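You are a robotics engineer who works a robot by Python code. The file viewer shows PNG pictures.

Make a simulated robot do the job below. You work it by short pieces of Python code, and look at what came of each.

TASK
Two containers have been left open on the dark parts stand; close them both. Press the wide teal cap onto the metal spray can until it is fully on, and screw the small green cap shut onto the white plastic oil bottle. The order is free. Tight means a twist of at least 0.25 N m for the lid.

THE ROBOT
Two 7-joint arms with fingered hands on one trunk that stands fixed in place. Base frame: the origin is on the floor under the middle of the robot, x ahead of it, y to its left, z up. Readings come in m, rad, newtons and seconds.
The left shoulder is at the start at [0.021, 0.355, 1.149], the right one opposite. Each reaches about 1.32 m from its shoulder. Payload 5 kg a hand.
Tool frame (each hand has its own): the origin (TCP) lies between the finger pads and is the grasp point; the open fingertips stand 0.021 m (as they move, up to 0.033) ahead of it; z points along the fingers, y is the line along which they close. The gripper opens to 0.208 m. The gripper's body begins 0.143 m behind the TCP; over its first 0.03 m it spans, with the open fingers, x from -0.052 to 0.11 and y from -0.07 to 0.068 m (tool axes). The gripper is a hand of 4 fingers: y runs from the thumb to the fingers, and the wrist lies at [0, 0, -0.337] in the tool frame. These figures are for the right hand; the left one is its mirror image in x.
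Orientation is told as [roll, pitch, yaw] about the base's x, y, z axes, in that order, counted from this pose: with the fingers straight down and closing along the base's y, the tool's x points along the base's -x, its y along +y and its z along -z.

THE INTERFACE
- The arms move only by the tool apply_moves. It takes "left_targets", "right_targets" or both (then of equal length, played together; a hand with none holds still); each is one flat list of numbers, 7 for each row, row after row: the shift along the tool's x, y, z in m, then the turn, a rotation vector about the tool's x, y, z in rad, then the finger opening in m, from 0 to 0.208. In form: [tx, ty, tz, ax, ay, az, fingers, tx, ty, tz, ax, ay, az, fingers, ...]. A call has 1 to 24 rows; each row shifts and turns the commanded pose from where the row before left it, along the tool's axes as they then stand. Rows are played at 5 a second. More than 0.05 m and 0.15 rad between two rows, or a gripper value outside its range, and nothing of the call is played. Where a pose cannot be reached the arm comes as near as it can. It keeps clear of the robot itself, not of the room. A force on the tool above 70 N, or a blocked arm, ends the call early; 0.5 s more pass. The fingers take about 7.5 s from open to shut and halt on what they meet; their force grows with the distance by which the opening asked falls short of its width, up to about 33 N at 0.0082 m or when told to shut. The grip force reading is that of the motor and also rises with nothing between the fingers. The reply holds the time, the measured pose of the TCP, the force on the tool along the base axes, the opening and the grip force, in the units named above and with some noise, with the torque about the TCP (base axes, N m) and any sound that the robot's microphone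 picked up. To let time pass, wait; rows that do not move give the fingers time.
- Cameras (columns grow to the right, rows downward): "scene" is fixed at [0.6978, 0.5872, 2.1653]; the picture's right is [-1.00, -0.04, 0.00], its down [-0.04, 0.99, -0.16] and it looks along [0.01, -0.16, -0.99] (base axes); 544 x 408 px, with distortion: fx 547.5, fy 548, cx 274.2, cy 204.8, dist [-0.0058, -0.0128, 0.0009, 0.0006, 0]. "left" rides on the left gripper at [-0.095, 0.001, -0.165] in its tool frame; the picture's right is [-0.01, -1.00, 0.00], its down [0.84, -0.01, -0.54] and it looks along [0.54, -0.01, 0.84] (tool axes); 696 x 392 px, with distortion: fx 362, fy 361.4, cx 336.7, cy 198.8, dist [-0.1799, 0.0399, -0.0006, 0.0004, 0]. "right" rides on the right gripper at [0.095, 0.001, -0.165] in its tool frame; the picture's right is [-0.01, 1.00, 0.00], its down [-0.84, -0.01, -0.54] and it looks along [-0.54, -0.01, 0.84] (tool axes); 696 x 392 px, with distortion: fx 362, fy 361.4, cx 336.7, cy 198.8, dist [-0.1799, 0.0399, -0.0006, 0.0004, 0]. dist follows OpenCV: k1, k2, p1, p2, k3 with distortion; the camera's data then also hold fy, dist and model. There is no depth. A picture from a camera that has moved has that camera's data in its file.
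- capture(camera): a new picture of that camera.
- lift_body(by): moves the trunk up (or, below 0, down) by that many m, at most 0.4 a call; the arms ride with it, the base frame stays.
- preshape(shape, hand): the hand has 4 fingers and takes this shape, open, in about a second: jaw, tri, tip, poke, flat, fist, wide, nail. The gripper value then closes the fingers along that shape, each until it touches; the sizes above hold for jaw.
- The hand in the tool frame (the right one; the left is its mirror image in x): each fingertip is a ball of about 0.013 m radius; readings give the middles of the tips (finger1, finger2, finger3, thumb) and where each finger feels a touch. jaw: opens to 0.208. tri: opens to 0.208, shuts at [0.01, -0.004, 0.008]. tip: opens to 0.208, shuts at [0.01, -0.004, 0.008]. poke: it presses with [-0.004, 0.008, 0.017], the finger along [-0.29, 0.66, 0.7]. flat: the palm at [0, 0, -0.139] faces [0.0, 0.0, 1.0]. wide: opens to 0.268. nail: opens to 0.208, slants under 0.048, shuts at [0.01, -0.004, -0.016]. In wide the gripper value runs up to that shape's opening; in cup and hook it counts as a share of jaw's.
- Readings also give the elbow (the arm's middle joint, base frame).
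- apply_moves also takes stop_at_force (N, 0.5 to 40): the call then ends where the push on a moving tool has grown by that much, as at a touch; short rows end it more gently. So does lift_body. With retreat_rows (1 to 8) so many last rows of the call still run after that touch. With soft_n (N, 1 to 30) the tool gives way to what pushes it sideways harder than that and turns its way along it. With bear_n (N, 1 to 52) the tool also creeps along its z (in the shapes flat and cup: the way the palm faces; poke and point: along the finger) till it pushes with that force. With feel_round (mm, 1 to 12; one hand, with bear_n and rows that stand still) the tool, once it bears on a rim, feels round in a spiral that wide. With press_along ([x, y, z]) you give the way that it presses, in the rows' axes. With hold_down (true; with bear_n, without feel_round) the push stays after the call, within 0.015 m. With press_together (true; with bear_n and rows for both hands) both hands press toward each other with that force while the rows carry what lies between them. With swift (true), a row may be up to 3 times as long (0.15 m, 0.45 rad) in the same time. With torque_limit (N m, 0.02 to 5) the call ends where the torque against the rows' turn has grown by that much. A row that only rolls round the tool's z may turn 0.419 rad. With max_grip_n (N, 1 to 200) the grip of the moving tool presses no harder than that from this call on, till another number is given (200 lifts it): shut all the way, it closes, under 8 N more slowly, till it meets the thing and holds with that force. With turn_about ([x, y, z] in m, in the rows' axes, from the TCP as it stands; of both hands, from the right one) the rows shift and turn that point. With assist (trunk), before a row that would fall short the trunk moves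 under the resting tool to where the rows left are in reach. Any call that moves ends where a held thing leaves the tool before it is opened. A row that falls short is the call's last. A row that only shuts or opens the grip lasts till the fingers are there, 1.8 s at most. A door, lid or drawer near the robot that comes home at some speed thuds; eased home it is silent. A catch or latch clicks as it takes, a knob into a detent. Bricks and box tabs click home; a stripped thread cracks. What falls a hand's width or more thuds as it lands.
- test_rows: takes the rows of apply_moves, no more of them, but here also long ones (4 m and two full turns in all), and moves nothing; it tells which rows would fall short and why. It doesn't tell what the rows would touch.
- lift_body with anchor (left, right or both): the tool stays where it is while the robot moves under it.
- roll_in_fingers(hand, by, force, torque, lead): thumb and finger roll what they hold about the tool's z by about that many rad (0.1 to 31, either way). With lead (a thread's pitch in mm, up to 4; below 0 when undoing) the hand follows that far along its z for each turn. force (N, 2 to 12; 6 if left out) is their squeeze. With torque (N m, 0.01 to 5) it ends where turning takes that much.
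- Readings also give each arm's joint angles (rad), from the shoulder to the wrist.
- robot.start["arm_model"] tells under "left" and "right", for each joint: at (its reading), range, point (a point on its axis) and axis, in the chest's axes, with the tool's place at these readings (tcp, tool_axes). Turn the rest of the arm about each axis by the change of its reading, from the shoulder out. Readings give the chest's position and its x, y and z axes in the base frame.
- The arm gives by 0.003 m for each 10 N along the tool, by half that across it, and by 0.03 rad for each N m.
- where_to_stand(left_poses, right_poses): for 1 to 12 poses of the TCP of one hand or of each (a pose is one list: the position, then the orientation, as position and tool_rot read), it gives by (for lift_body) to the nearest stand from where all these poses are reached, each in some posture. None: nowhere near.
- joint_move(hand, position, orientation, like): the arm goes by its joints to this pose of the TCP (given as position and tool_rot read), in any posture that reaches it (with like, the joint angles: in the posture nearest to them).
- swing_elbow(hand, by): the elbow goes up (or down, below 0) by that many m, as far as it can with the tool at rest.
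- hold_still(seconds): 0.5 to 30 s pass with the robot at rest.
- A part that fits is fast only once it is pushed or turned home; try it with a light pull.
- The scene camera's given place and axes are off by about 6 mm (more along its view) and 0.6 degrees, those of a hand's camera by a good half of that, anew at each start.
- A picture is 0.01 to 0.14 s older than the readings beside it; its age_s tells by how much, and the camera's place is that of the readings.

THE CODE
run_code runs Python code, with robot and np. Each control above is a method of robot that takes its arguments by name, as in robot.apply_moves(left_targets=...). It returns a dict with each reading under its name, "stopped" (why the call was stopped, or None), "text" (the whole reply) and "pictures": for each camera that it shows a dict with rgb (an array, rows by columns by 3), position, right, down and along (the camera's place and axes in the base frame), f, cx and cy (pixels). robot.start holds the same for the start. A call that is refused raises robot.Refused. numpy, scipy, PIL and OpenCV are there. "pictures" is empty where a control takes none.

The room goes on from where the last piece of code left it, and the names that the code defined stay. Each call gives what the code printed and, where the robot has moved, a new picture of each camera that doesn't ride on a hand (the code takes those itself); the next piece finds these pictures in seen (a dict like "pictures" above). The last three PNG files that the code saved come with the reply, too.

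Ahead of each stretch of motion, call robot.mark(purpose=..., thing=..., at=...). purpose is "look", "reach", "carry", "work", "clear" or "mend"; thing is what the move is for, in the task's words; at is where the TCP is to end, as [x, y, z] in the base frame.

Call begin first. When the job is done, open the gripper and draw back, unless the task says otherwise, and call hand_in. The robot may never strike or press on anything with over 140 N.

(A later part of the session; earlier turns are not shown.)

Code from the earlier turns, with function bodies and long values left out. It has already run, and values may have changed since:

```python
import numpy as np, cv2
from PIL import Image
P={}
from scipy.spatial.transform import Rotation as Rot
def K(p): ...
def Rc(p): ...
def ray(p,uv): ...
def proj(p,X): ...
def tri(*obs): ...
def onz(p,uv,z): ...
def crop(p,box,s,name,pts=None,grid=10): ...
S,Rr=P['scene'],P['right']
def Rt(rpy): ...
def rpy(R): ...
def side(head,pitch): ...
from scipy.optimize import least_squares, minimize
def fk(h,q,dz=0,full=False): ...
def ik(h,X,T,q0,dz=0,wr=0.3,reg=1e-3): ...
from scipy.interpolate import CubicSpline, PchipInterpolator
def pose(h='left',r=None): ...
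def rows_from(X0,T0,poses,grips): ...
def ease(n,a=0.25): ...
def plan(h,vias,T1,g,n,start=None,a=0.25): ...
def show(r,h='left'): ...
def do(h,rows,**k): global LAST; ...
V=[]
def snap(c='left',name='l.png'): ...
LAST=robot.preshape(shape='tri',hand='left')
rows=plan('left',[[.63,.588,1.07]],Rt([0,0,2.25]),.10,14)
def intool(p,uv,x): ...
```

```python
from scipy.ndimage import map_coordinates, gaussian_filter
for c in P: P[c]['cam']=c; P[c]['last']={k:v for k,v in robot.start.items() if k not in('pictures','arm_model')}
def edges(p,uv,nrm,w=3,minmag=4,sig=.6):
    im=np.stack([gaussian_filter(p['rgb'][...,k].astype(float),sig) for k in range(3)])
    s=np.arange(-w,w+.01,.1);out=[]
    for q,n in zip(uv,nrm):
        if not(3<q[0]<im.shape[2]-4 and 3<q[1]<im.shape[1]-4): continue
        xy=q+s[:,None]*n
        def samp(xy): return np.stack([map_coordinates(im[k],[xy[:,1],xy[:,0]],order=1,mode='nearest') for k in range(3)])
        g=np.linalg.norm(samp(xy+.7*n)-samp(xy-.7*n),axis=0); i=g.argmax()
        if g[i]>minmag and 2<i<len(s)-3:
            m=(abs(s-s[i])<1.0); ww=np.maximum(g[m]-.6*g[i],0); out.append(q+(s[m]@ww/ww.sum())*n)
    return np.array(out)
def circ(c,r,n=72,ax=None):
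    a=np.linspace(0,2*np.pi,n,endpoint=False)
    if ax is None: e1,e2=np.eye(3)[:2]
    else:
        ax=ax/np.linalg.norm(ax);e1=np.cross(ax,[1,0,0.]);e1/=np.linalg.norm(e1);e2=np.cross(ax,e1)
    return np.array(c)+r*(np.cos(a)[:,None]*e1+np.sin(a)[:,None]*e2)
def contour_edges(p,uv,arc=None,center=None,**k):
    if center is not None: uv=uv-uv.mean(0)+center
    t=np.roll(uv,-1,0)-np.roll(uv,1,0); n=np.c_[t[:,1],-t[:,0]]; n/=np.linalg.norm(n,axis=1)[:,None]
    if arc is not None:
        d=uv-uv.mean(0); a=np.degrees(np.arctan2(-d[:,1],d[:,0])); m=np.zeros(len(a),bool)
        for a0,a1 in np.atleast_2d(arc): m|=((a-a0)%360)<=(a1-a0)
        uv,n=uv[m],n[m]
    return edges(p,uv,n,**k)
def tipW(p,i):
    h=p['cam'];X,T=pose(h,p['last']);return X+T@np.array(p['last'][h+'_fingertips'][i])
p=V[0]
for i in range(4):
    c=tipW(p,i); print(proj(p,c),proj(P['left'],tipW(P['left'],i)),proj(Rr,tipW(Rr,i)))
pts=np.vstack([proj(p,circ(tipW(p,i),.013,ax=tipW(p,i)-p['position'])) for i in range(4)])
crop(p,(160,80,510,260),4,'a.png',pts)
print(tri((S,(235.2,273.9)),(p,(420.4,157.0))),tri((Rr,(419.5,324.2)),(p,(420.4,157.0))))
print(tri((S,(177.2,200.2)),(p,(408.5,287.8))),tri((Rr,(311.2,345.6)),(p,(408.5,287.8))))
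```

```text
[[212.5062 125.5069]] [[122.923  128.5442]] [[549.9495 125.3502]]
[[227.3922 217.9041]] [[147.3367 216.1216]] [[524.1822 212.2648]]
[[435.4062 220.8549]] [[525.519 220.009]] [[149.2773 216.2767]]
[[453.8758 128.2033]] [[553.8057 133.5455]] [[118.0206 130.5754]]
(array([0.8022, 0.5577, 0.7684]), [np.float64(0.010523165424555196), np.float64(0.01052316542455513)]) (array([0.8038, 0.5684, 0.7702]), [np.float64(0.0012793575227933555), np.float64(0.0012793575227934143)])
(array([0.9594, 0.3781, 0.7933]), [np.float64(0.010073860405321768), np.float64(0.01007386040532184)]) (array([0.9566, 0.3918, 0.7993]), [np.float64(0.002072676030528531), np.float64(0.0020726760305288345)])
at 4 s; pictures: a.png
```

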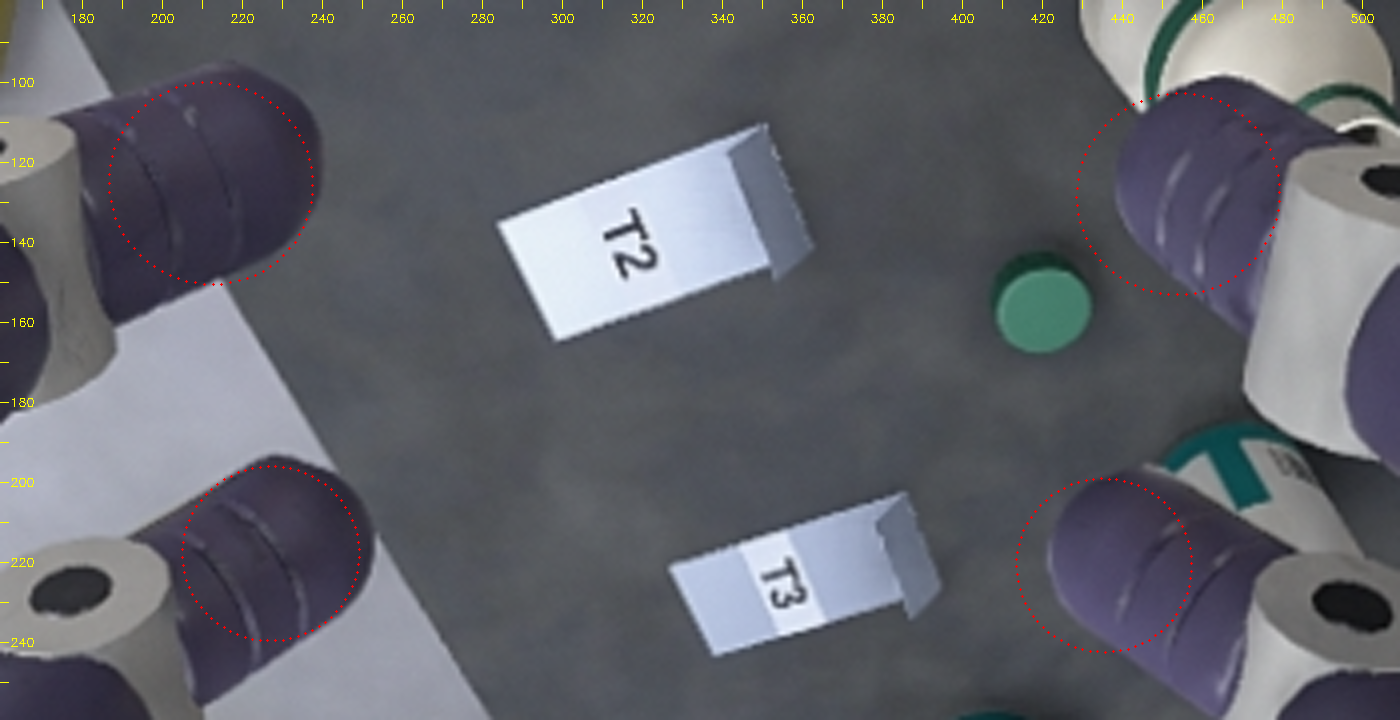

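```python
def fitline(p,a,b,f0=.12,f1=.88):
    a,b=np.array(a,float),np.array(b,float);d=(b-a)/np.linalg.norm(b-a);n=np.array([-d[1],d[0]])
    uv=a+np.linspace(f0,f1,14)[:,None]*(b-a);e=edges(p,uv,[n]*14,w=3.5,minmag=10)
    c=e.mean(0);v=np.linalg.svd(e-c)[2][1];return np.r_[v,-v@c]
def tagc(p,A,B_,A2,B2):
    l=fitline(p,A,B_);o=[]
    for u,v in((A,A2),(B_,B2)):
        x=np.cross(l,fitline(p,u,v,.08,.65));o.append(x[:2]/x[2])
    return o
PO=[];CO=[];TO=[]
def addtag(p,n,*a):
    o=tagc(p,*a);print(n,o);PO.append((p,n+'a',o[0],.4));PO.append((p,n+'b',o[1],.4))
addtag(S,'T3',(233,194.3),(249.5,204.5),(215,222),(232,232))
addtag(S,'T2',(285.7,226.5),(302.7,236.8),(268,254.5),(285,265))
addtag(S,'T1',(339.5,259.5),(356.3,270),(322,288),(339,299))
addtag(Rr,'T3',(334,290),(356.5,281),(355.5,319.5),(378,310.5))
addtag(Rr,'T2',(408.7,261),(434,251),(427,294.5),(451,284.7))
addtag(V[0],'T3',(338.4,243.6),(326.9,221.1),(384,229),(384,203))
addtag(V[0],'T2',(298.6,165.1),(283.9,134.9),(351,146),(350,110.8))
addtag(V[0],'T1',(248.5,62.5),(230.8,26.5),(307,37),(291,0))
CI={'gtop':('g',.77,.017),'ttop':('t',.8,.03)}; OB={'g':(.803,.567),'t':(.957,.39)}
def addc(p,n,center=None,arc=None,w=2.5,model=None,**k):
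    o,z,r=CI[n]; uv=proj(model or p,circ([*OB[o],z],r,n=90)); e=contour_edges(p,uv,arc,center,w=w,**k)
    CO[:]=[c for c in CO if not(c[0] is p and c[1]==n)]; CO.append((p,n,e)); return e
addc(S,'gtop',(235.2,273.9));addc(Rr,'gtop',(419.5,324.2));addc(V[0],'gtop',(420.4,157))
addc(S,'ttop',(177.2,200.2));addc(Rr,'ttop',(311.2,345.6));e=addc(V[0],'ttop',(408.5,287.8))
def disc(p,uv,R=22):
    x,y=int(uv[0]),int(uv[1]);g=p['rgb'][y-R:y+R,x-R:x+R].astype(float).mean(2);g=cv2.resize(g,None,fx=4,fy=4,interpolation=cv2.INTER_CUBIC)
    th=(g[4*R-4:4*R+4,4*R-4:4*R+4].mean()+np.percentile(g,85))/2+10
    n,l,st,ce=cv2.connectedComponentsWithStats((g<th).astype(np.uint8));i=l[4*R,4*R]
    return (ce[i]+.5)/4-.5+[x-R,y-R],st[i,4]/16
for p,us in((V[0],[(149,118),(177.5,227.5),(498,231.5)]),(P['left'],[(81,125.5),(119,233),(556,239)])):
    d=[disc(p,u) for u in us];print(d);TO.append((p,[x[0] for x in d]))
MT={'scene':np.zeros(6),'left':np.zeros(6),'right':np.zeros(6)};PT={};VE={}
def corr(p,m=None,v=None):
    m=MT[p['cam']] if m is None else m
    v=VE.get(id(p),np.zeros(6)) if v is None else v
    m=m+v;R=Rc(p).T;q=dict(p);q['position']=p['position']+R@m[:3];R2=R@Rot.from_rotvec(m[3:]).as_matrix()
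    q['right'],q['down'],q['along']=R2.T;return q
def und(p,uv): return np.c_[cv2.undistortPointsIter(np.array(uv,float).reshape(-1,1,2),K(p),np.array(p['dist']),None,None,(cv2.TERM_CRITERIA_COUNT,50,0))[:,0],np.ones(len(uv))]
def BA(verbose=True):
    views={id(o[0]):o[0] for o in PO+CO}
    names=sorted({o[1] for o in PO})
    for n in names:
        if n not in PT: PT[n]=tri(*[(corr(o[0]),o[2]) for o in PO if o[1]==n])[0]
    idx={};x0=[]
    def reg(k,v): idx[k]=slice(len(x0),len(x0)+len(v));x0.extend(v)
    for c in MT: reg(c,MT[c])
    for i in views: reg(i,VE.get(i,np.zeros(6)))
    for n in names: reg('p'+n,PT[n])
    cs=sorted({c[1] for c in CO})
    for n in cs: reg('c'+n,CI[n][1:])
    obs_=sorted({CI[n][0] for n in cs})
    for o in obs_: reg('o'+o,OB[o])
    for j,(p,_) in enumerate(TO): reg(('d',j),[p['last']['left_fingertips'][0][1]+.01,-.025])
    reg('hw',[.016])
    UC=[und(c[0],c[2]) for c in CO];UP=[und(o[0],[o[2]])[0] for o in PO]
    def f(x,detail=False):
        r=[];det=[]
        r.append(x[idx['scene']]/np.array([.006,.006,.012,.01,.01,.01]))
        for c in('left','right'): r.append(x[idx[c]]/np.array([.003,.003,.004,.006,.006,.006]))
        Q={}
        for i,p in views.items():
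            r.append(x[idx[i]]/(np.array([.0002]*3+[.0007]*3)*(.01 if p['cam']=='scene' else 1)));Q[i]=corr(p,x[idx[p['cam']]],x[idx[i]])
        for (p,n,uv,s),u in zip(PO,UP):
            q=Q[id(p)];c=Rc(q)@(x[idx['p'+n]]-q['position']);e=(c[:2]/c[2]-u[:2])*p['f'];r.append(e/s);det.append((p['cam'],n,np.linalg.norm(e)))
        zs=np.array([x[idx['p'+n]][2] for n in names if n[0]=='T']);r.append((zs-zs.mean())/.0005)
        for (p,n,e),u in zip(CO,UC):
            q=Q[id(p)];z,rad=x[idx['c'+n]];c=x[idx['o'+CI[n][0]]];d=u@Rc(q);t=(z-q['position'][2])/d[:,2]
            w=q['position'][:2]+d[:,:2]*t[:,None]-c;L=np.linalg.norm(w,axis=1);nn=w/L[:,None]
            g=np.c_[nn,-(nn*d[:,:2]).sum(1)/d[:,2]]@Rc(q).T
            e_=(L-rad)/(t*np.linalg.norm(g[:,:2],axis=1))*p['f'];det.append((p['cam'],n,np.sqrt((e_**2).mean())))
            e_=np.sign(e_)*np.sqrt(2*.25*(np.sqrt(1+e_**2/.25)-1))
            r.append(e_/.4*np.sqrt(min(1,8/len(e_))))
        for j,(p,us) in enumerate(TO):
            q=corr(p,x[idx['left']],np.zeros(6));X,T=pose('left',p['last']);y,z=x[idx[('d',j)]];hw=x[idx['hw']][0]
            pts=np.array([[-.029-hw,y,z],[.029-hw,y,z],[.029-hw,-y,z]])@T.T+X
            e=(proj(q,pts)-np.array(us)).ravel();r.append(e/.5);det.append(('disc',j,abs(e).max()))
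        r.append((x[idx['hw']]-.016)/.004)
        return det if detail else np.concatenate(r)
    s=least_squares(f,np.array(x0),x_scale=.001,diff_step=None);x=s.x
    sd=np.sqrt(np.diag(np.linalg.pinv(s.jac.T@s.jac)))
    for c in MT: MT[c]=x[idx[c]];print(c,MT[c],sd[idx[c]])
    for i in views: VE[i]=x[idx[i]]
    for n in names: PT[n]=x[idx['p'+n]];print(n,PT[n],sd[idx['p'+n]]) if verbose else 0
    for n in cs: CI[n]=(CI[n][0],*x[idx['c'+n]]);print(n,x[idx['c'+n]],sd[idx['c'+n]])
    for o in obs_: OB[o]=x[idx['o'+o]];print(o,OB[o],sd[idx['o'+o]])
    print('hw',x[idx['hw']],[x[idx[('d',j)]] for j in range(len(TO))],'cost',s.cost)
    print([(a,b,round(float(c),2)) for a,b,c in f(x,True) if c>.45])
BA()
```

```text
T3 [array([233.12  , 194.6091]), array([249.4531, 204.5703])]
T2 [array([285.5472, 226.6587]), array([302.2362, 236.8452])]
T1 [array([339.0011, 259.3422]), array([356.0058, 269.76  ])]
T3 [array([333.6417, 289.9056]), array([356.4814, 281.1582])]
T2 [array([408.5216, 261.1574]), array([433.973 , 251.0103])]
T3 [array([338.0217, 243.5839]), array([326.6159, 221.2219])]
T2 [array([298.513 , 164.8258]), array([283.7659, 135.2066])]
T1 [array([248.3042,  62.6414]), array([230.6005,  26.4307])]
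[(array([148.8387, 117.6756]), np.float64(175.1875)), (array([177.3108, 227.3352]), np.float64(212.0)), (array([497.8826, 231.1962]), np.float64(211.625))]
[(array([ 80.9594, 125.299 ]), np.float64(182.4375)), (array([119.1589, 232.9717]), np.float64(216.125)), (array([555.5063, 238.1005]), np.float64(204.3125))]
scene [-0.      0.003  -0.0068 -0.0121 -0.0091 -0.0141] [0.0055 0.0055 0.0068 0.0041 0.004  0.0026]
left [-0.0067 -0.0022  0.0024 -0.0063  0.0219 -0.0009] [0.0008 0.0024 0.0029 0.0035 0.0035 0.0012]
right [-0.0001  0.0022 -0.0035 -0.0078 -0.0041 -0.0084] [0.0026 0.0027 0.003  0.0041 0.0044 0.0032]
T1a [0.5453 0.518  0.7601] [0.0019 0.0021 0.0046]
T1b [0.5013 0.5414 0.7601] [0.002  0.002  0.0046]
T2a [0.6866 0.4423 0.7601] [0.002  0.0023 0.0046]
T2b [0.6418 0.4662 0.7601] [0.0019 0.0022 0.0046]
T3a [0.8287 0.3664 0.7601] [0.0026 0.0026 0.0046]
T3b [0.7837 0.3903 0.7601] [0.0024 0.0025 0.0046]
gtop [0.7761 0.0166] [0.0049 0.0002]
ttop [0.8046 0.0313] [0.0047 0.0003]
g [0.8066 0.5709] [0.0024 0.0022]
t [0.9636 0.3958] [0.0033 0.0026]
hw [0.0157] [array([ 0.0813, -0.0211]), array([ 0.1128, -0.0278])] cost 93.36206914978187
[('disc', 0, 3.2), ('disc', 1, 3.47)]
at 4 s; pictures: none, as the robot has not moved
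```

```python
TO.clear(); BA(False)
Sc=corr(S)
print(onz(Sc,(177.5,265.5),.92),onz(Sc,(247.7,320.8),.92))
robot.mark(purpose='reach',thing='small green cap',at=[.835,.564,.782])
rows=plan('left',[[.785,.57,.995]],Rt([0,0,2.9]),.055,7)
do('left',rows); p=snap()
```

```text
scene [-0.0002  0.0028  0.0009 -0.0107 -0.0042 -0.0065] [0.0055 0.0055 0.0076 0.0043 0.0044 0.0044]
left [ 0.0002  0.0001  0.0034  0.0002 -0.0034 -0.0009] [0.0027 0.0027 0.0031 0.0039 0.005  0.0043]
right [ 0.0005  0.0003 -0.0033 -0.0023 -0.0017 -0.0012] [0.0027 0.0028 0.0032 0.0042 0.0046 0.0039]
gtop [0.7753 0.0165] [0.0053 0.0002]
ttop [0.8024 0.031 ] [0.005  0.0003]
g [0.8012 0.5668] [0.004  0.0034]
t [0.9557 0.3911] [0.0049 0.0033]
hw [0.016] [] cost 9.535052139808474
[]
[0.9225 0.5568 0.92  ] [0.7568 0.671  0.92  ]
max step 0.0289 0.1067
time_s: 6.2
left_position: [0.7877, 0.5689, 0.992]
left_tool_rot: [0.004, 0.005, 2.897]
left_contact_force: [-0.2, -0.7, -0.5]
left_ft_torque: [0.04, 0.0, -0.02]
left_opening: 0.0534
left_grip_force: 0.1
left_shape: tri
left_fingertips: [[-0.0287, 0.0399, 0.0079], [0.0286, 0.0404, 0.0079], [0.0289, -0.0403, 0.0069], [-0.029, -0.0401, 0.0094]]
left_joint angles: [-0.796, 2.443, 0.585, 1.337, -0.904, 1.349, 1.597]
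left_elbow: [0.3301, 0.6655, 1.4056]
left joints allow a turn about the tool's z of: [4.712, -1.396]
chest position: [0.0002, 0.0007, 1.1491] 
stopped: None
view 1
at 6 s; pictures: scene, l.png
```

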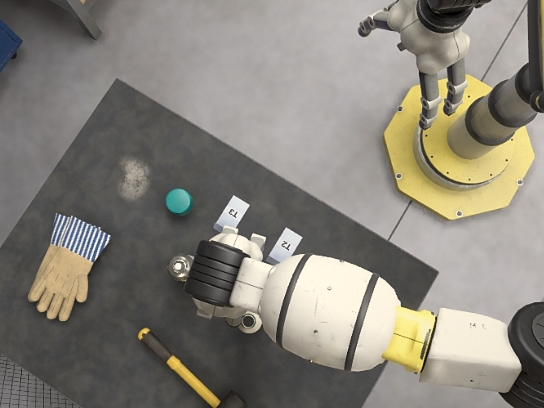

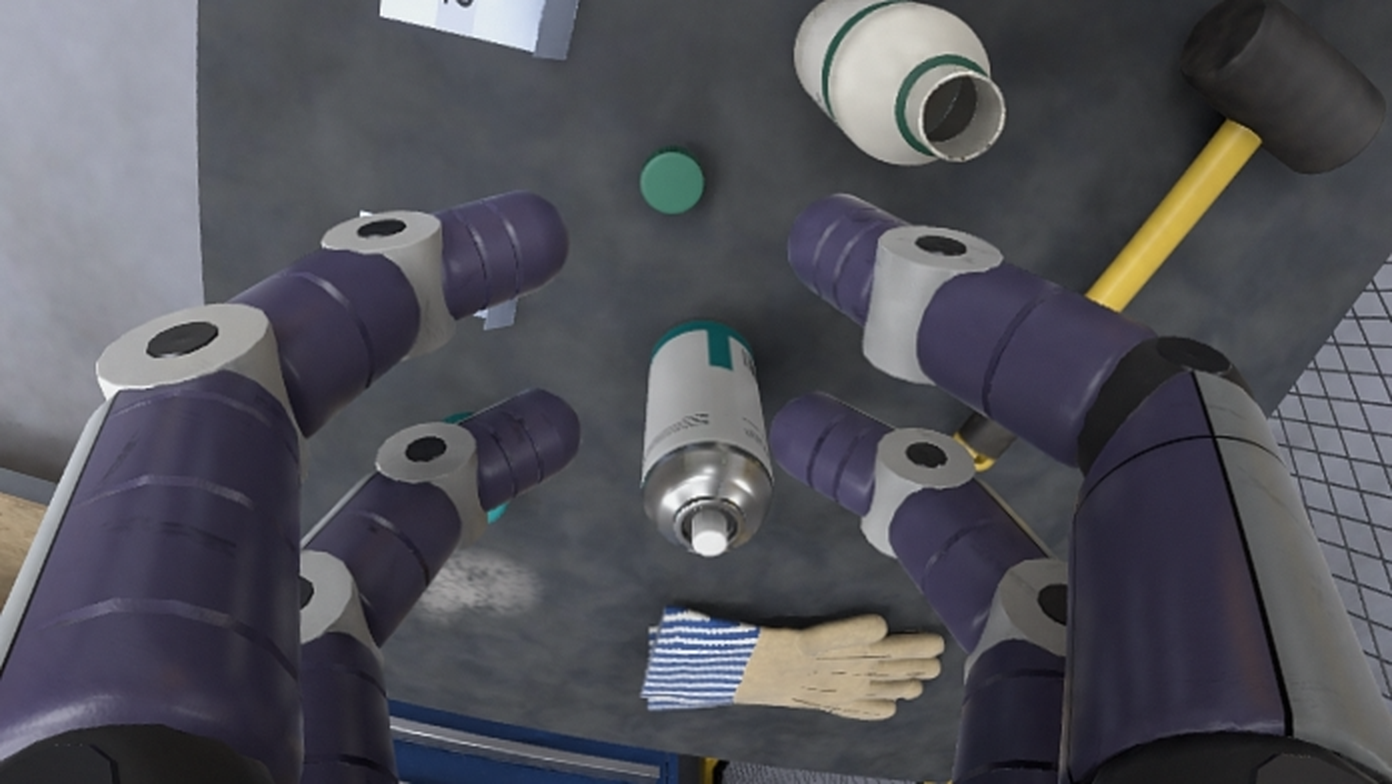

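```python
def rel(p):
    X,T=pose('left',p['last']); return T.T@(p['position']-X), T.T@Rc(p).T
for q in (P['left'],V[0],V[1]): print(rel(q)[0],Rot.from_matrix(rel(q)[1]).as_rotvec())
for i in range(3):
    q=robot.capture(camera='left')['pictures']['left'];print(q['position'],q['along'],q['right'])
crop(V[1],(385,0,515,95),9,'a.png',grid=5)
crop(V[1],(305,150,405,290),8,'b.png',grid=5)
print(tri((Sc,(177.5,265.5)),(corr(V[1]),(354.5,271))),tri((Sc,(247.7,320.8)),(corr(V[1]),(481,58))))
print(proj(corr(V[1]),[*OB['g'],CI['gtop'][1]]))
```

```text
[-0.096   0.0022 -0.1654] [-0.444   0.4494 -1.5384]
[-0.0956 -0.0006 -0.1644] [-0.4414  0.4513 -1.541 ]
[-0.0955 -0.0012 -0.1654] [-0.4428  0.4504 -1.5398]
[0.6947 0.594  1.1569] [ 0.5279 -0.1262 -0.8398] [ 0.2266  0.974  -0.0038]
[0.6947 0.594  1.1569] [ 0.5279 -0.1262 -0.8398] [ 0.2266  0.974  -0.0038]
[0.6947 0.594  1.1569] [ 0.5279 -0.1262 -0.8398] [ 0.2266  0.974  -0.0038]
(array([0.9225, 0.5562, 0.9194]), [np.float64(0.0006420654530557989), np.float64(0.0006420654530556089)]) (array([0.7568, 0.6702, 0.9277]), [np.float64(0.0003721571536911922), np.float64(0.0003721571536910023)])
[[336.9657  90.4244]]
at 6 s; pictures: a.png, b.png
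```

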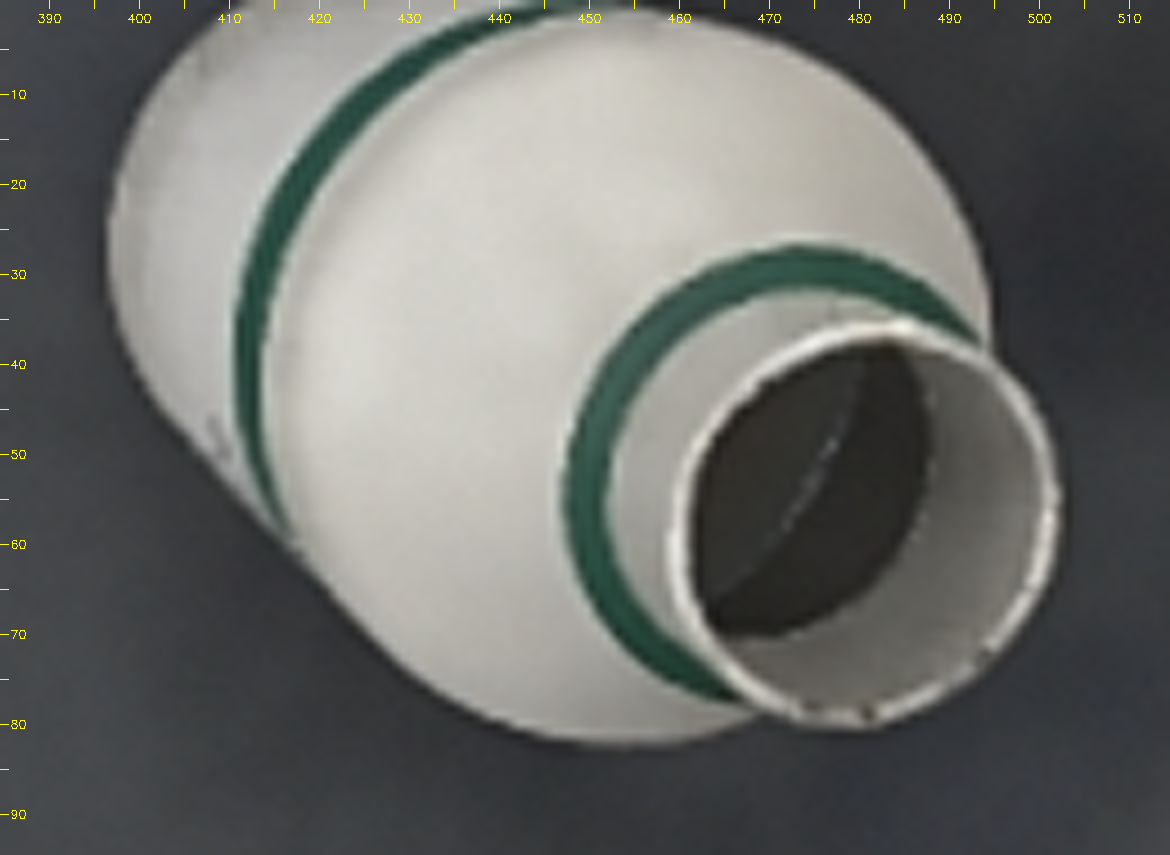

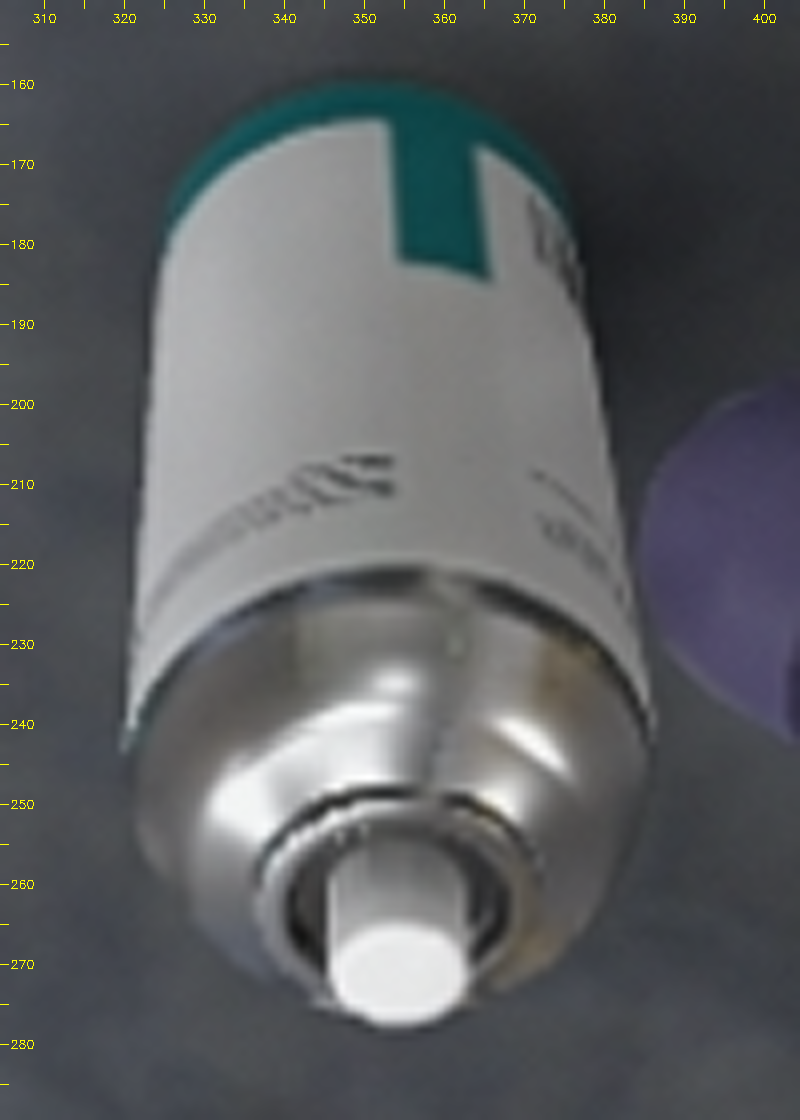

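```python
print(robot.test_rows(left_targets=[0,0,0,0,0,0,.055])['text'])
LAST=robot.hold_still(seconds=.5); show(LAST)
q=robot.capture(camera='left')['pictures']['left'];q['last']=LAST;print(q['position'],rel(q)[0],Rot.from_matrix(rel(q)[1]).as_rotvec())
for r in (robot.start,V[0]['last'],V[1]['last'],LAST):
    print(fk('left',r['left_joint angles'])[0]-r['left_position'])
p=V[1]
CI.update({'neck':('b',.9277,.0128),'noz':('c',.9194,.0075),'lab':('c',.88,.031)});OB.update({'b':(.7568,.6702),'c':(.9225,.5562)})
e1=addc(p,'gtop',(335.8,91.3),model=corr(p))
e2=addc(p,'neck',(480.7,57.8),model=corr(p),w=1.2)
e3=addc(p,'noz',(354.3,271.2),model=corr(p),w=2)
e4=addc(S,'neck',(247.7,320.8),model=corr(S),w=1.3)
e5=addc(S,'noz',(177.5,265.5),model=corr(S),w=1.3)
crop(p,(305,0,515,290),4,'a.png',np.vstack([e1,e2,e3]));crop(S,(160,250,270,340),9,'b.png',np.vstack([e4,e5]))
PO.append((p,'T2a',np.array([190.3,8.0]),.8))
print(proj(corr(p),PT['T2a']))
BA(False)
```

```text
every row is in reach
left fingertips at the last pose, as now bent (base frame): [[0.749, 0.538, 0.986], [0.805, 0.524, 0.986], [0.824, 0.601, 0.986], [0.768, 0.615, 0.985]]
time_s: 6.7
left_position: [0.7876, 0.5688, 0.9923]
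left_tool_rot: [0.003, 0.009, 2.896]
left_contact_force: [0.6, 0.4, 0.3]
left_mean force: [-0.32, -0.13, -0.09]
left_ft_torque: [-0.04, -0.01, 0.0]
left_opening: 0.0534
left_grip_force: 0.1
left_shape: tri
left_fingertips: [[-0.0287, 0.0399, 0.0079], [0.0286, 0.0404, 0.0079], [0.0289, -0.0403, 0.0069], [-0.029, -0.0401, 0.0094]]
left_joint angles: [-0.792, 2.44, 0.585, 1.34, -0.906, 1.346, 1.599]
left_elbow: [0.3289, 0.6681, 1.4091]
chest position: [0.0003, 0.0008, 1.1491] 
stopped: None
[0.6949 0.592  1.1576] [-0.0941  0.0005 -0.1662] [-0.4427  0.4481 -1.5392]
[-0.0014 -0.0001  0.0004]
[0.0009 0.0013 0.0004]
[-0.0009  0.0011 -0.0008]
[-0.0005  0.0019  0.0006]
[[190.3295   7.518 ]]
scene [ 0.001   0.0003 -0.0002 -0.0119 -0.0064 -0.0058] [0.0045 0.0047 0.0055 0.0035 0.0033 0.0039]
left [ 0.0024  0.0013  0.0044  0.0011 -0.0056 -0.0009] [0.0017 0.0021 0.0026 0.003  0.0035 0.0036]
right [-0.0002  0.0002 -0.0028 -0.0018 -0.0033  0.    ] [0.0026 0.0027 0.0031 0.0041 0.0039 0.0037]
gtop [0.7734 0.0166] [0.0044 0.0002]
neck [0.9322 0.0123] [0.0043 0.0002]
noz [0.9193 0.0078] [0.0035 0.0001]
ttop [0.8004 0.0311] [0.0042 0.0003]
b [0.7574 0.6694] [0.0013 0.0013]
c [0.924  0.5566] [0.0019 0.0015]
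g [0.8036 0.5661] [0.0015 0.0014]
t [0.9582 0.3899] [0.0024 0.0021]
hw [0.016] [] cost 18.25245567607228
[('left', 'T2a', 0.84)]
at 7 s; pictures: scene, a.png, b.png
```

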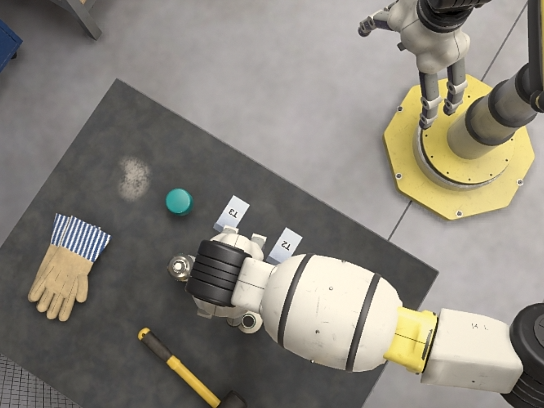

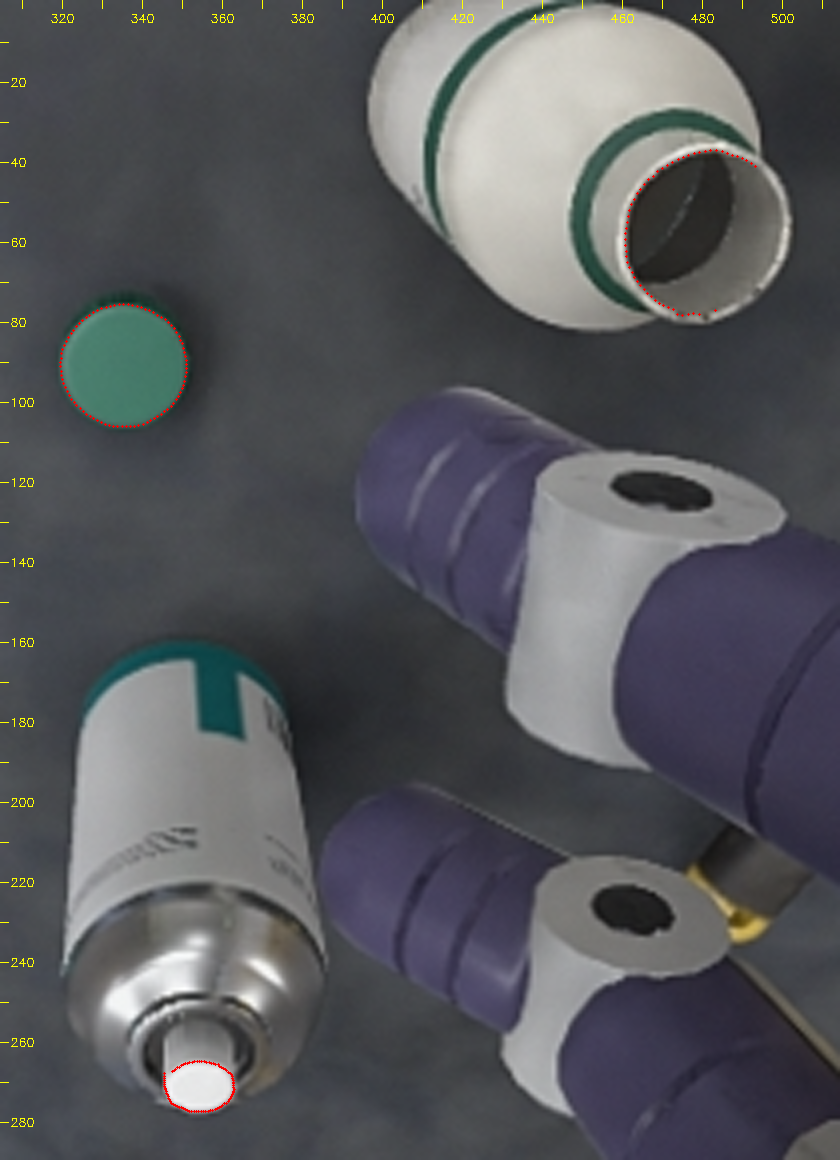

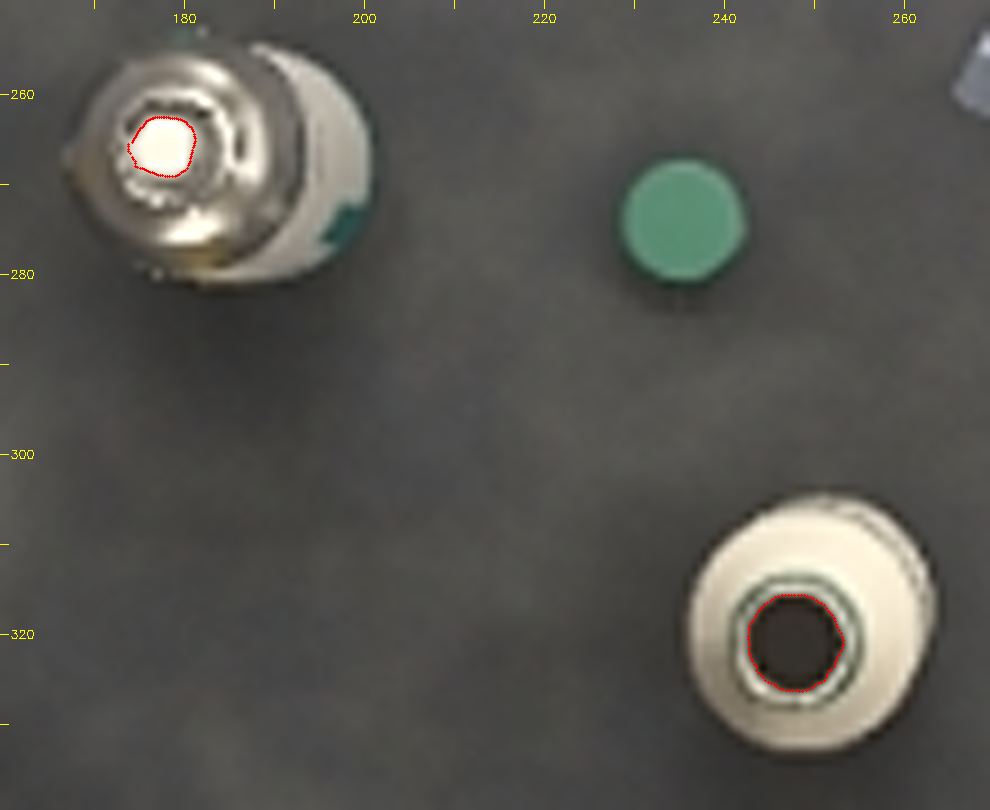

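```python
q['cam']='left'
MR=Rot.from_rotvec([-.4428,.4498,-1.5396]).as_matrix();MP=np.array([-.095,.001,-.165])
def fromtcp(p):
    X,T=pose('left',p['last']);o=dict(p);o['position']=X+T@MP;o['right'],o['down'],o['along']=(T@MR).T;return o
for n in['gtop','noz','neck']:
    X=[*OB[CI[n][0]],CI[n][1]];u=proj(corr(p),X)[0];x,y=u.astype(int);R=28 if n=='neck' else 20
    a=p['rgb'][y-R:y+R,x-R:x+R,1].astype(np.float32);b=q['rgb'][y-R:y+R,x-R:x+R,1].astype(np.float32)
    w=cv2.findTransformECC(a,b,np.eye(2,3,dtype=np.float32),cv2.MOTION_TRANSLATION)[1][:,2]
    print(n,w,proj(q,X)-proj(p,X),proj(fromtcp(q),X)-proj(fromtcp(p),X))
```

```text
gtop [-0.254  -0.9739] [[ 2.0434 -1.7362]] [[-0.0627 -0.8237]]
noz [ 0.2004 -1.2455] [[ 2.6844 -2.0579]] [[ 0.1746 -0.8559]]
neck [-0.2373 -0.6172] [[ 2.9806 -2.3751]] [[-0.0129 -0.469 ]]
at 7 s; pictures: none, as the robot has not moved
```

```python
for v in V: v.update(fromtcp(v))
_snap=snap
def snap(c='left',name='l.png'):
    p=_snap(c,name)
    if c=='left': p.update(fromtcp(p))
    return p
CI['neckO']=('b',.93,.0138)
e=addc(V[1],'neckO',model=corr(V[1]),arc=(-105,50),w=1.5);print(len(e))
CO.pop()
VE.clear();BA(True)
def clear(X,yaw,tipy):
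    T=Rt([0,0,yaw]);o={}
    for n in 'bc':
        c=T.T@(np.r_[OB[n],0]-np.r_[X[:2],0]);dx=max(abs(c[0])-.047,0);dy=max(abs(c[1])-(tipy+.06),0)
        o[n]=(c[:2].round(3),round(np.hypot(dx,dy)-.0315,4))
    return o
for yaw in(2.7,2.8,2.9,3.0):
    T=Rt([0,0,yaw]);X=np.r_[OB['g'],.8]+.029*T[:,0];print(yaw,X,clear(X,yaw,.04))
```

```text
15
scene [ 0.0002 -0.0001 -0.0005 -0.0118 -0.0053 -0.0054] [0.0045 0.0047 0.0055 0.0035 0.0033 0.0039]
left [ 0.0036  0.0009  0.0042  0.0016 -0.0043 -0.0015] [0.0017 0.0021 0.0026 0.003  0.0035 0.0036]
right [-0.0003 -0.0002 -0.0034 -0.0014 -0.0034  0.0002] [0.0026 0.0027 0.0031 0.0041 0.0039 0.0037]
T1a [0.5413 0.515  0.7584] [0.0016 0.0018 0.004 ]
T1b [0.4972 0.5391 0.7584] [0.0017 0.0018 0.004 ]
T2a [0.6821 0.4381 0.7584] [0.0016 0.0019 0.004 ]
T2b [0.6376 0.4621 0.7585] [0.0015 0.0019 0.004 ]
T3a [0.8223 0.361  0.7584] [0.002  0.0022 0.004 ]
T3b [0.778  0.3851 0.7584] [0.0018 0.0021 0.004 ]
gtop [0.7734 0.0166] [0.0044 0.0002]
neck [0.9311 0.0123] [0.0042 0.0002]
noz [0.9186 0.0078] [0.0035 0.0001]
ttop [0.8005 0.0311] [0.0042 0.0003]
b [0.7572 0.6689] [0.0013 0.0013]
c [0.9238 0.556 ] [0.0019 0.0015]
g [0.803  0.5655] [0.0015 0.0014]
t [0.9576 0.3892] [0.0024 0.0021]
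hw [0.016] [] cost 18.714772404635973
[('left', 'T2a', 0.88)]
2.7 [0.8293 0.5531 0.8   ] {'b': (array([-0.115, -0.074]), np.float64(0.0361)), 'c': (array([ 0.084, -0.043]), np.float64(0.0057))}
2.8 [0.8304 0.5558 0.8   ] {'b': (array([-0.107, -0.082]), np.float64(0.0283)), 'c': (array([ 0.088, -0.031]), np.float64(0.0094))}
2.9 [0.8312 0.5585 0.8   ] {'b': (array([-0.098, -0.089]), np.float64(0.0197)), 'c': (array([ 0.09, -0.02]), np.float64(0.012))}
3.0 [0.8318 0.5614 0.8   ] {'b': (array([-0.089, -0.096]), np.float64(0.0104)), 'c': (array([ 0.092, -0.008]), np.float64(0.0134))}
at 7 s; pictures: none, as the robot has not moved
```

```python
def compose(C,rows):
    X,T=C
    for r in np.array(rows).reshape(-1,7): X=X+T@r[:3];T=T@Rot.from_rotvec(r[3:6]).as_matrix()
    return X,T
CMD=compose((np.array([.63,.588,1.07]),Rt([0,0,2.25])),rows);print(CMD[0],rpy(CMD[1]))
def go(rows,**k):
    global CMD
    r=do('left',rows,**k)
    CMD=compose(CMD,rows) if not(r['stopped'] or 'bear_n' in k or 'turn_about' in k) else pose()
    print('cmd',CMD[0],rpy(CMD[1]));return r
rows=plan('left',[[.822,.561,.97],[.829,.559,.925],[.8305,.5587,.83]],Rt([0,0,2.9]),.055,9,start=CMD)
go(rows);p=snap()
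```

```text
[0.787  0.5701 0.9935] [0.0034 0.0062 2.898 ]
max step 0.0251 0.0009
time_s: 8.9
left_position: [0.8319, 0.5575, 0.8306]
left_tool_rot: [0.005, -0.001, 2.897]
left_contact_force: [-0.6, -0.9, 1.0]
left_ft_torque: [0.01, 0.03, 0.01]
left_opening: 0.0534
left_grip_force: 0.0
left_shape: tri
left_fingertips: [[-0.0287, 0.0399, 0.0079], [0.0286, 0.0404, 0.0079], [0.0289, -0.0403, 0.0069], [-0.029, -0.0401, 0.0094]]
left_joint angles: [-1.037, 2.499, 0.588, 1.258, -0.916, 1.162, 1.587]
left_elbow: [0.4019, 0.6449, 1.3367]
left joints allow a turn about the tool's z of: [4.538, -1.396]
chest position: [0.0003, 0.0009, 1.1486] 
stopped: None
cmd [0.8305 0.5587 0.83  ] [0.  0.  2.9]
view 2
at 9 s; pictures: scene, l.png
```

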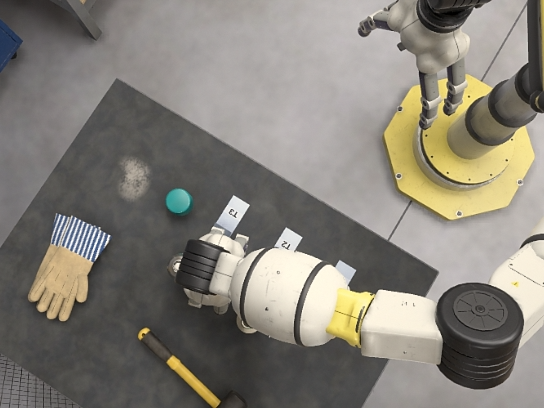

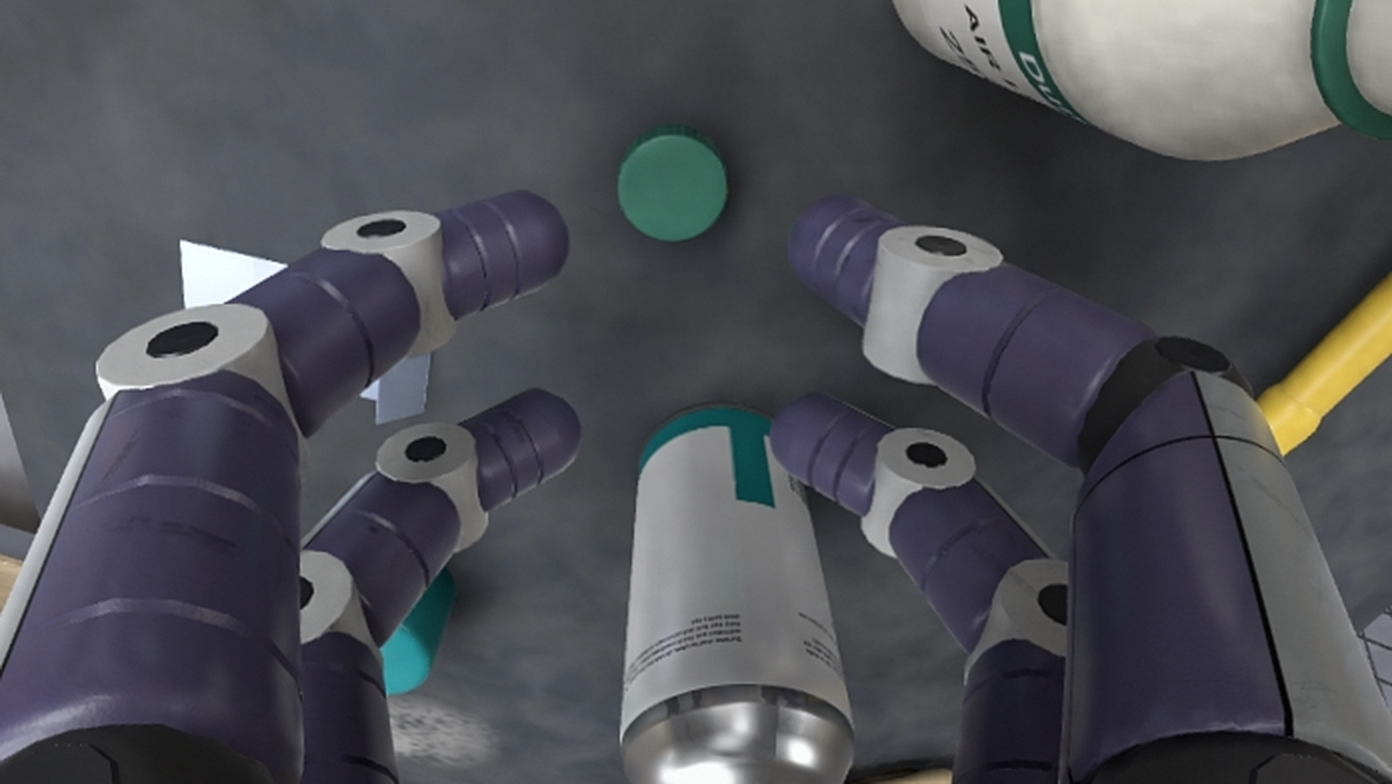

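```python
p=V[2];print(proj(corr(p),[*OB['g'],CI['gtop'][1]]),proj(corr(p),PT['T3b']))
e1=addc(p,'gtop',(335.7,93.8),model=corr(p))
crop(p,(295,50,375,130),10,'a.png',e1,grid=5)
x=np.cross(fitline(p,(90,120),(140,132)),fitline(p,(90,120),(92,152)));print(x[:2]/x[2]);PO.append((p,'T3b',x[:2]/x[2],.5))
# label corners of the can
def corner(p,c,a,b):
    x=np.cross(fitline(p,c,a,.25,.8),fitline(p,c,b,.25,.8));return x[:2]/x[2]
for v,c,a,b in[(V[1],(354.3,182),(353,165),(366,184.5)),(V[2],(368,249),(365,214),(388,254)),(V[0],(469.5,206.5),(461.5,193),(477,205))]:
    u=corner(v,c,a,b);print(u);PO.append((v,'L1',u,.5))
VE.clear();BA(True)
```

```text
[[334.2249  92.3176]] [[ 89.6838 117.4391]]
[ 89.5356 119.6013]
[354.1754 181.645 ]
[367.9133 248.9848]
[468.756  206.9748]
scene [ 0.0022 -0.001   0.0002 -0.0126 -0.0073 -0.0058] [0.0043 0.0045 0.0044 0.0032 0.0031 0.0038]
left [ 0.0024 -0.0001  0.0043 -0.0018 -0.0007 -0.0008] [0.0014 0.0019 0.0026 0.002  0.0023 0.0034]
right [-0.0004  0.0006 -0.0035 -0.0027 -0.0035 -0.0011] [0.0025 0.0025 0.003  0.0038 0.0036 0.0036]
L1 [0.8924 0.5663 0.8169] [0.0023 0.0013 0.0039]
T1a [0.5424 0.5153 0.7595] [0.0014 0.0016 0.0033]
T1b [0.4985 0.5393 0.7595] [0.0014 0.0016 0.0033]
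T2a [0.6831 0.4387 0.7594] [0.0015 0.0015 0.0033]
T2b [0.6385 0.4625 0.7596] [0.0014 0.0015 0.0033]
T3a [0.8232 0.3615 0.7595] [0.0018 0.0018 0.0033]
T3b [0.779  0.3855 0.7595] [0.0017 0.0017 0.0033]
gtop [0.7748 0.0166] [0.0035 0.0001]
neck [0.9296 0.0124] [0.004  0.0002]
noz [0.9187 0.0078] [0.0033 0.0001]
ttop [0.8023 0.0311] [0.0035 0.0002]
b [0.7575 0.6691] [0.0013 0.0012]
c [0.9241 0.556 ] [0.0017 0.0014]
g [0.8035 0.5659] [0.0013 0.0012]
t [0.9581 0.3898] [0.002  0.0018]
hw [0.016] [] cost 21.82824880987435
[('left', 'T2a', 1.29), ('scene', 'neck', 0.46)]
at 9 s; pictures: a.png
```

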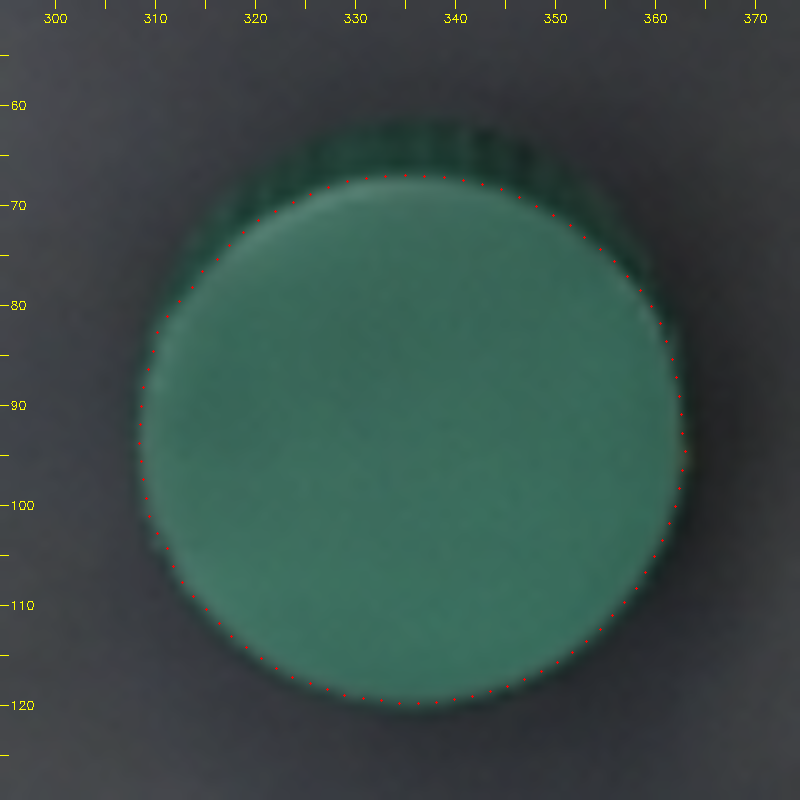

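```python
print(proj(corr(p),[tipW(p,0),tipW(p,3)]).mean(0))
def steps(dzs,g,dxy=(0,0),nxy=4,T1=None):
    X,T=CMD;ps=[];z=0
    rv=np.zeros(3) if T1 is None else Rot.from_matrix(T1@T.T).as_rotvec()
    for i,d in enumerate(dzs):
        z+=d;u=min(1,(i+1)/nxy);ps.append((X+np.r_[np.array(dxy)*u,z],Rot.from_rotvec(rv*u).as_matrix()@T))
    return rows_from(X,T,ps,[g]*len(ps))
r=go(steps([-.005]*8+[-.003,-.002]+[-.001]*8,.046,(-.0002,.0012)),stop_at_force=2.5);p=snap()
```

```text
[332.1719 123.1844]
time_s: 12.5
left_position: [0.8302, 0.5581, 0.7843]
left_tool_rot: [0.003, 0.0, 2.897]
left_contact_force: [0.1, -0.4, 0.9]
left_ft_torque: [0.02, 0.02, 0.03]
left_opening: 0.0455
left_grip_force: 0.0
left_shape: tri
left_fingertips: [[-0.0292, 0.0351, 0.0079], [0.028, 0.0349, 0.008], [0.0283, -0.0361, 0.008], [-0.0289, -0.0356, 0.0095]]
left_touch: [-, -, [0.0284, -0.0342, 0.0228], -]
left_joint angles: [-1.087, 2.505, 0.569, 1.262, -0.92, 1.096, 1.587]
left_elbow: [0.4099, 0.6424, 1.3167]
left joints allow a turn about the tool's z of: [4.538, -1.396]
chest position: [0.0003, 0.0008, 1.1485]
stopped in row 16 (left hand): the force on the tool changed by as much as was asked; the commanded pose now lies on the row's line, as far along as the tool got 
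stopped: stopped in row 16 (left hand): the force on the tool changed by as much as was asked; the commanded pose now lies on the row's line, as far along as the tool got
cmd [0.8302 0.5581 0.7843] [0.003 0.    2.897]
view 3
at 13 s; pictures: scene, l.png
```

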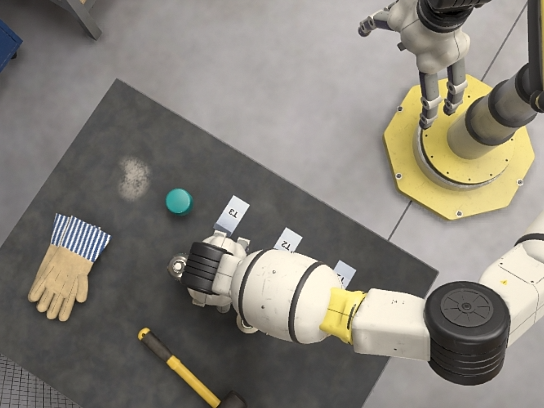

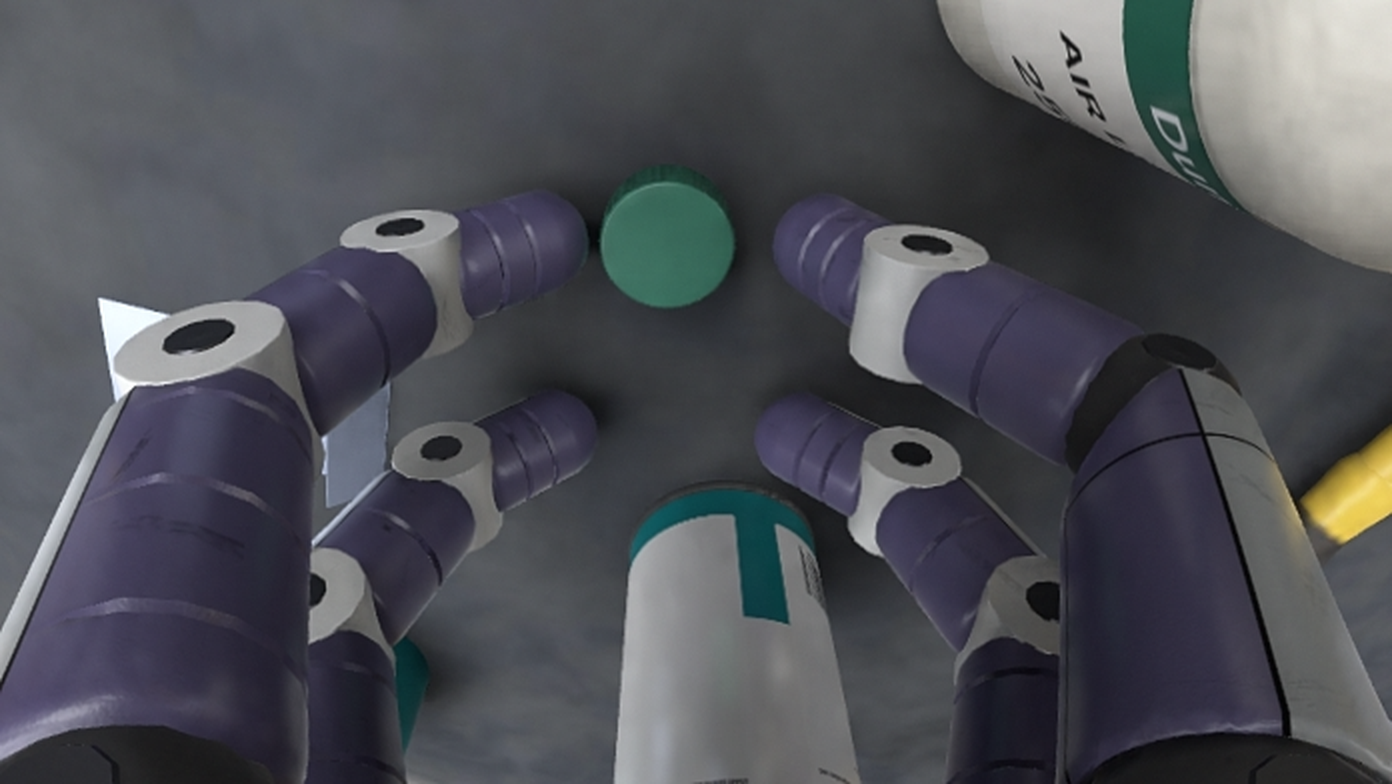

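```python
p=V[3];e1=addc(p,'gtop',(333.3,122),model=corr(p))
u=corner(p,(49,149),(83,157),(56,195));PO.append((p,'T3b',u,.6));print(u)
u=corner(p,(372,307),(368,258),(394,311));PO.append((p,'L1',u,.5));print(u)
crop(p,(240,70,440,260),6,'a.png',e1,grid=5)
def tipcirc(p,c,r,arc):
    a=np.radians(np.linspace(*arc,40));n=np.c_[np.cos(a),-np.sin(a)]
    e=edges(p,np.array(c)+r*n,n,w=4,minmag=3)
    s=least_squares(lambda x:np.linalg.norm(e-x[:2],axis=1)-x[2],[*c,r],loss='soft_l1',f_scale=.3);return s.x,len(e),np.std(s.fun)
print(tipcirc(p,(269,121),25,(-60,60)),tipcirc(p,(411,124),25,(120,240)),tipcirc(p,(277,216),22,(-55,55)),tipcirc(p,(399,218),22,(125,235)))
print(proj(p,[tipW(p,i) for i in(0,3,1,2)]))
```

```text
[ 48.3734 148.1607]
[371.2105 307.1092]
(array([269.082 , 120.6723,  24.8055]), 37, np.float64(0.5035582900488422)) (array([411.4033, 122.5633,  25.2885]), 40, np.float64(0.1474126575064666)) (array([274.9934, 217.2833,  23.1555]), 40, np.float64(0.7651255818926913)) (array([397.2702, 219.2504,  20.3977]), 40, np.float64(0.23551243776568564))
[[267.4079 123.7696]
 [406.1043 125.215 ]
 [275.8061 215.8736]
 [396.2989 217.8275]]
at 13 s; pictures: a.png
```

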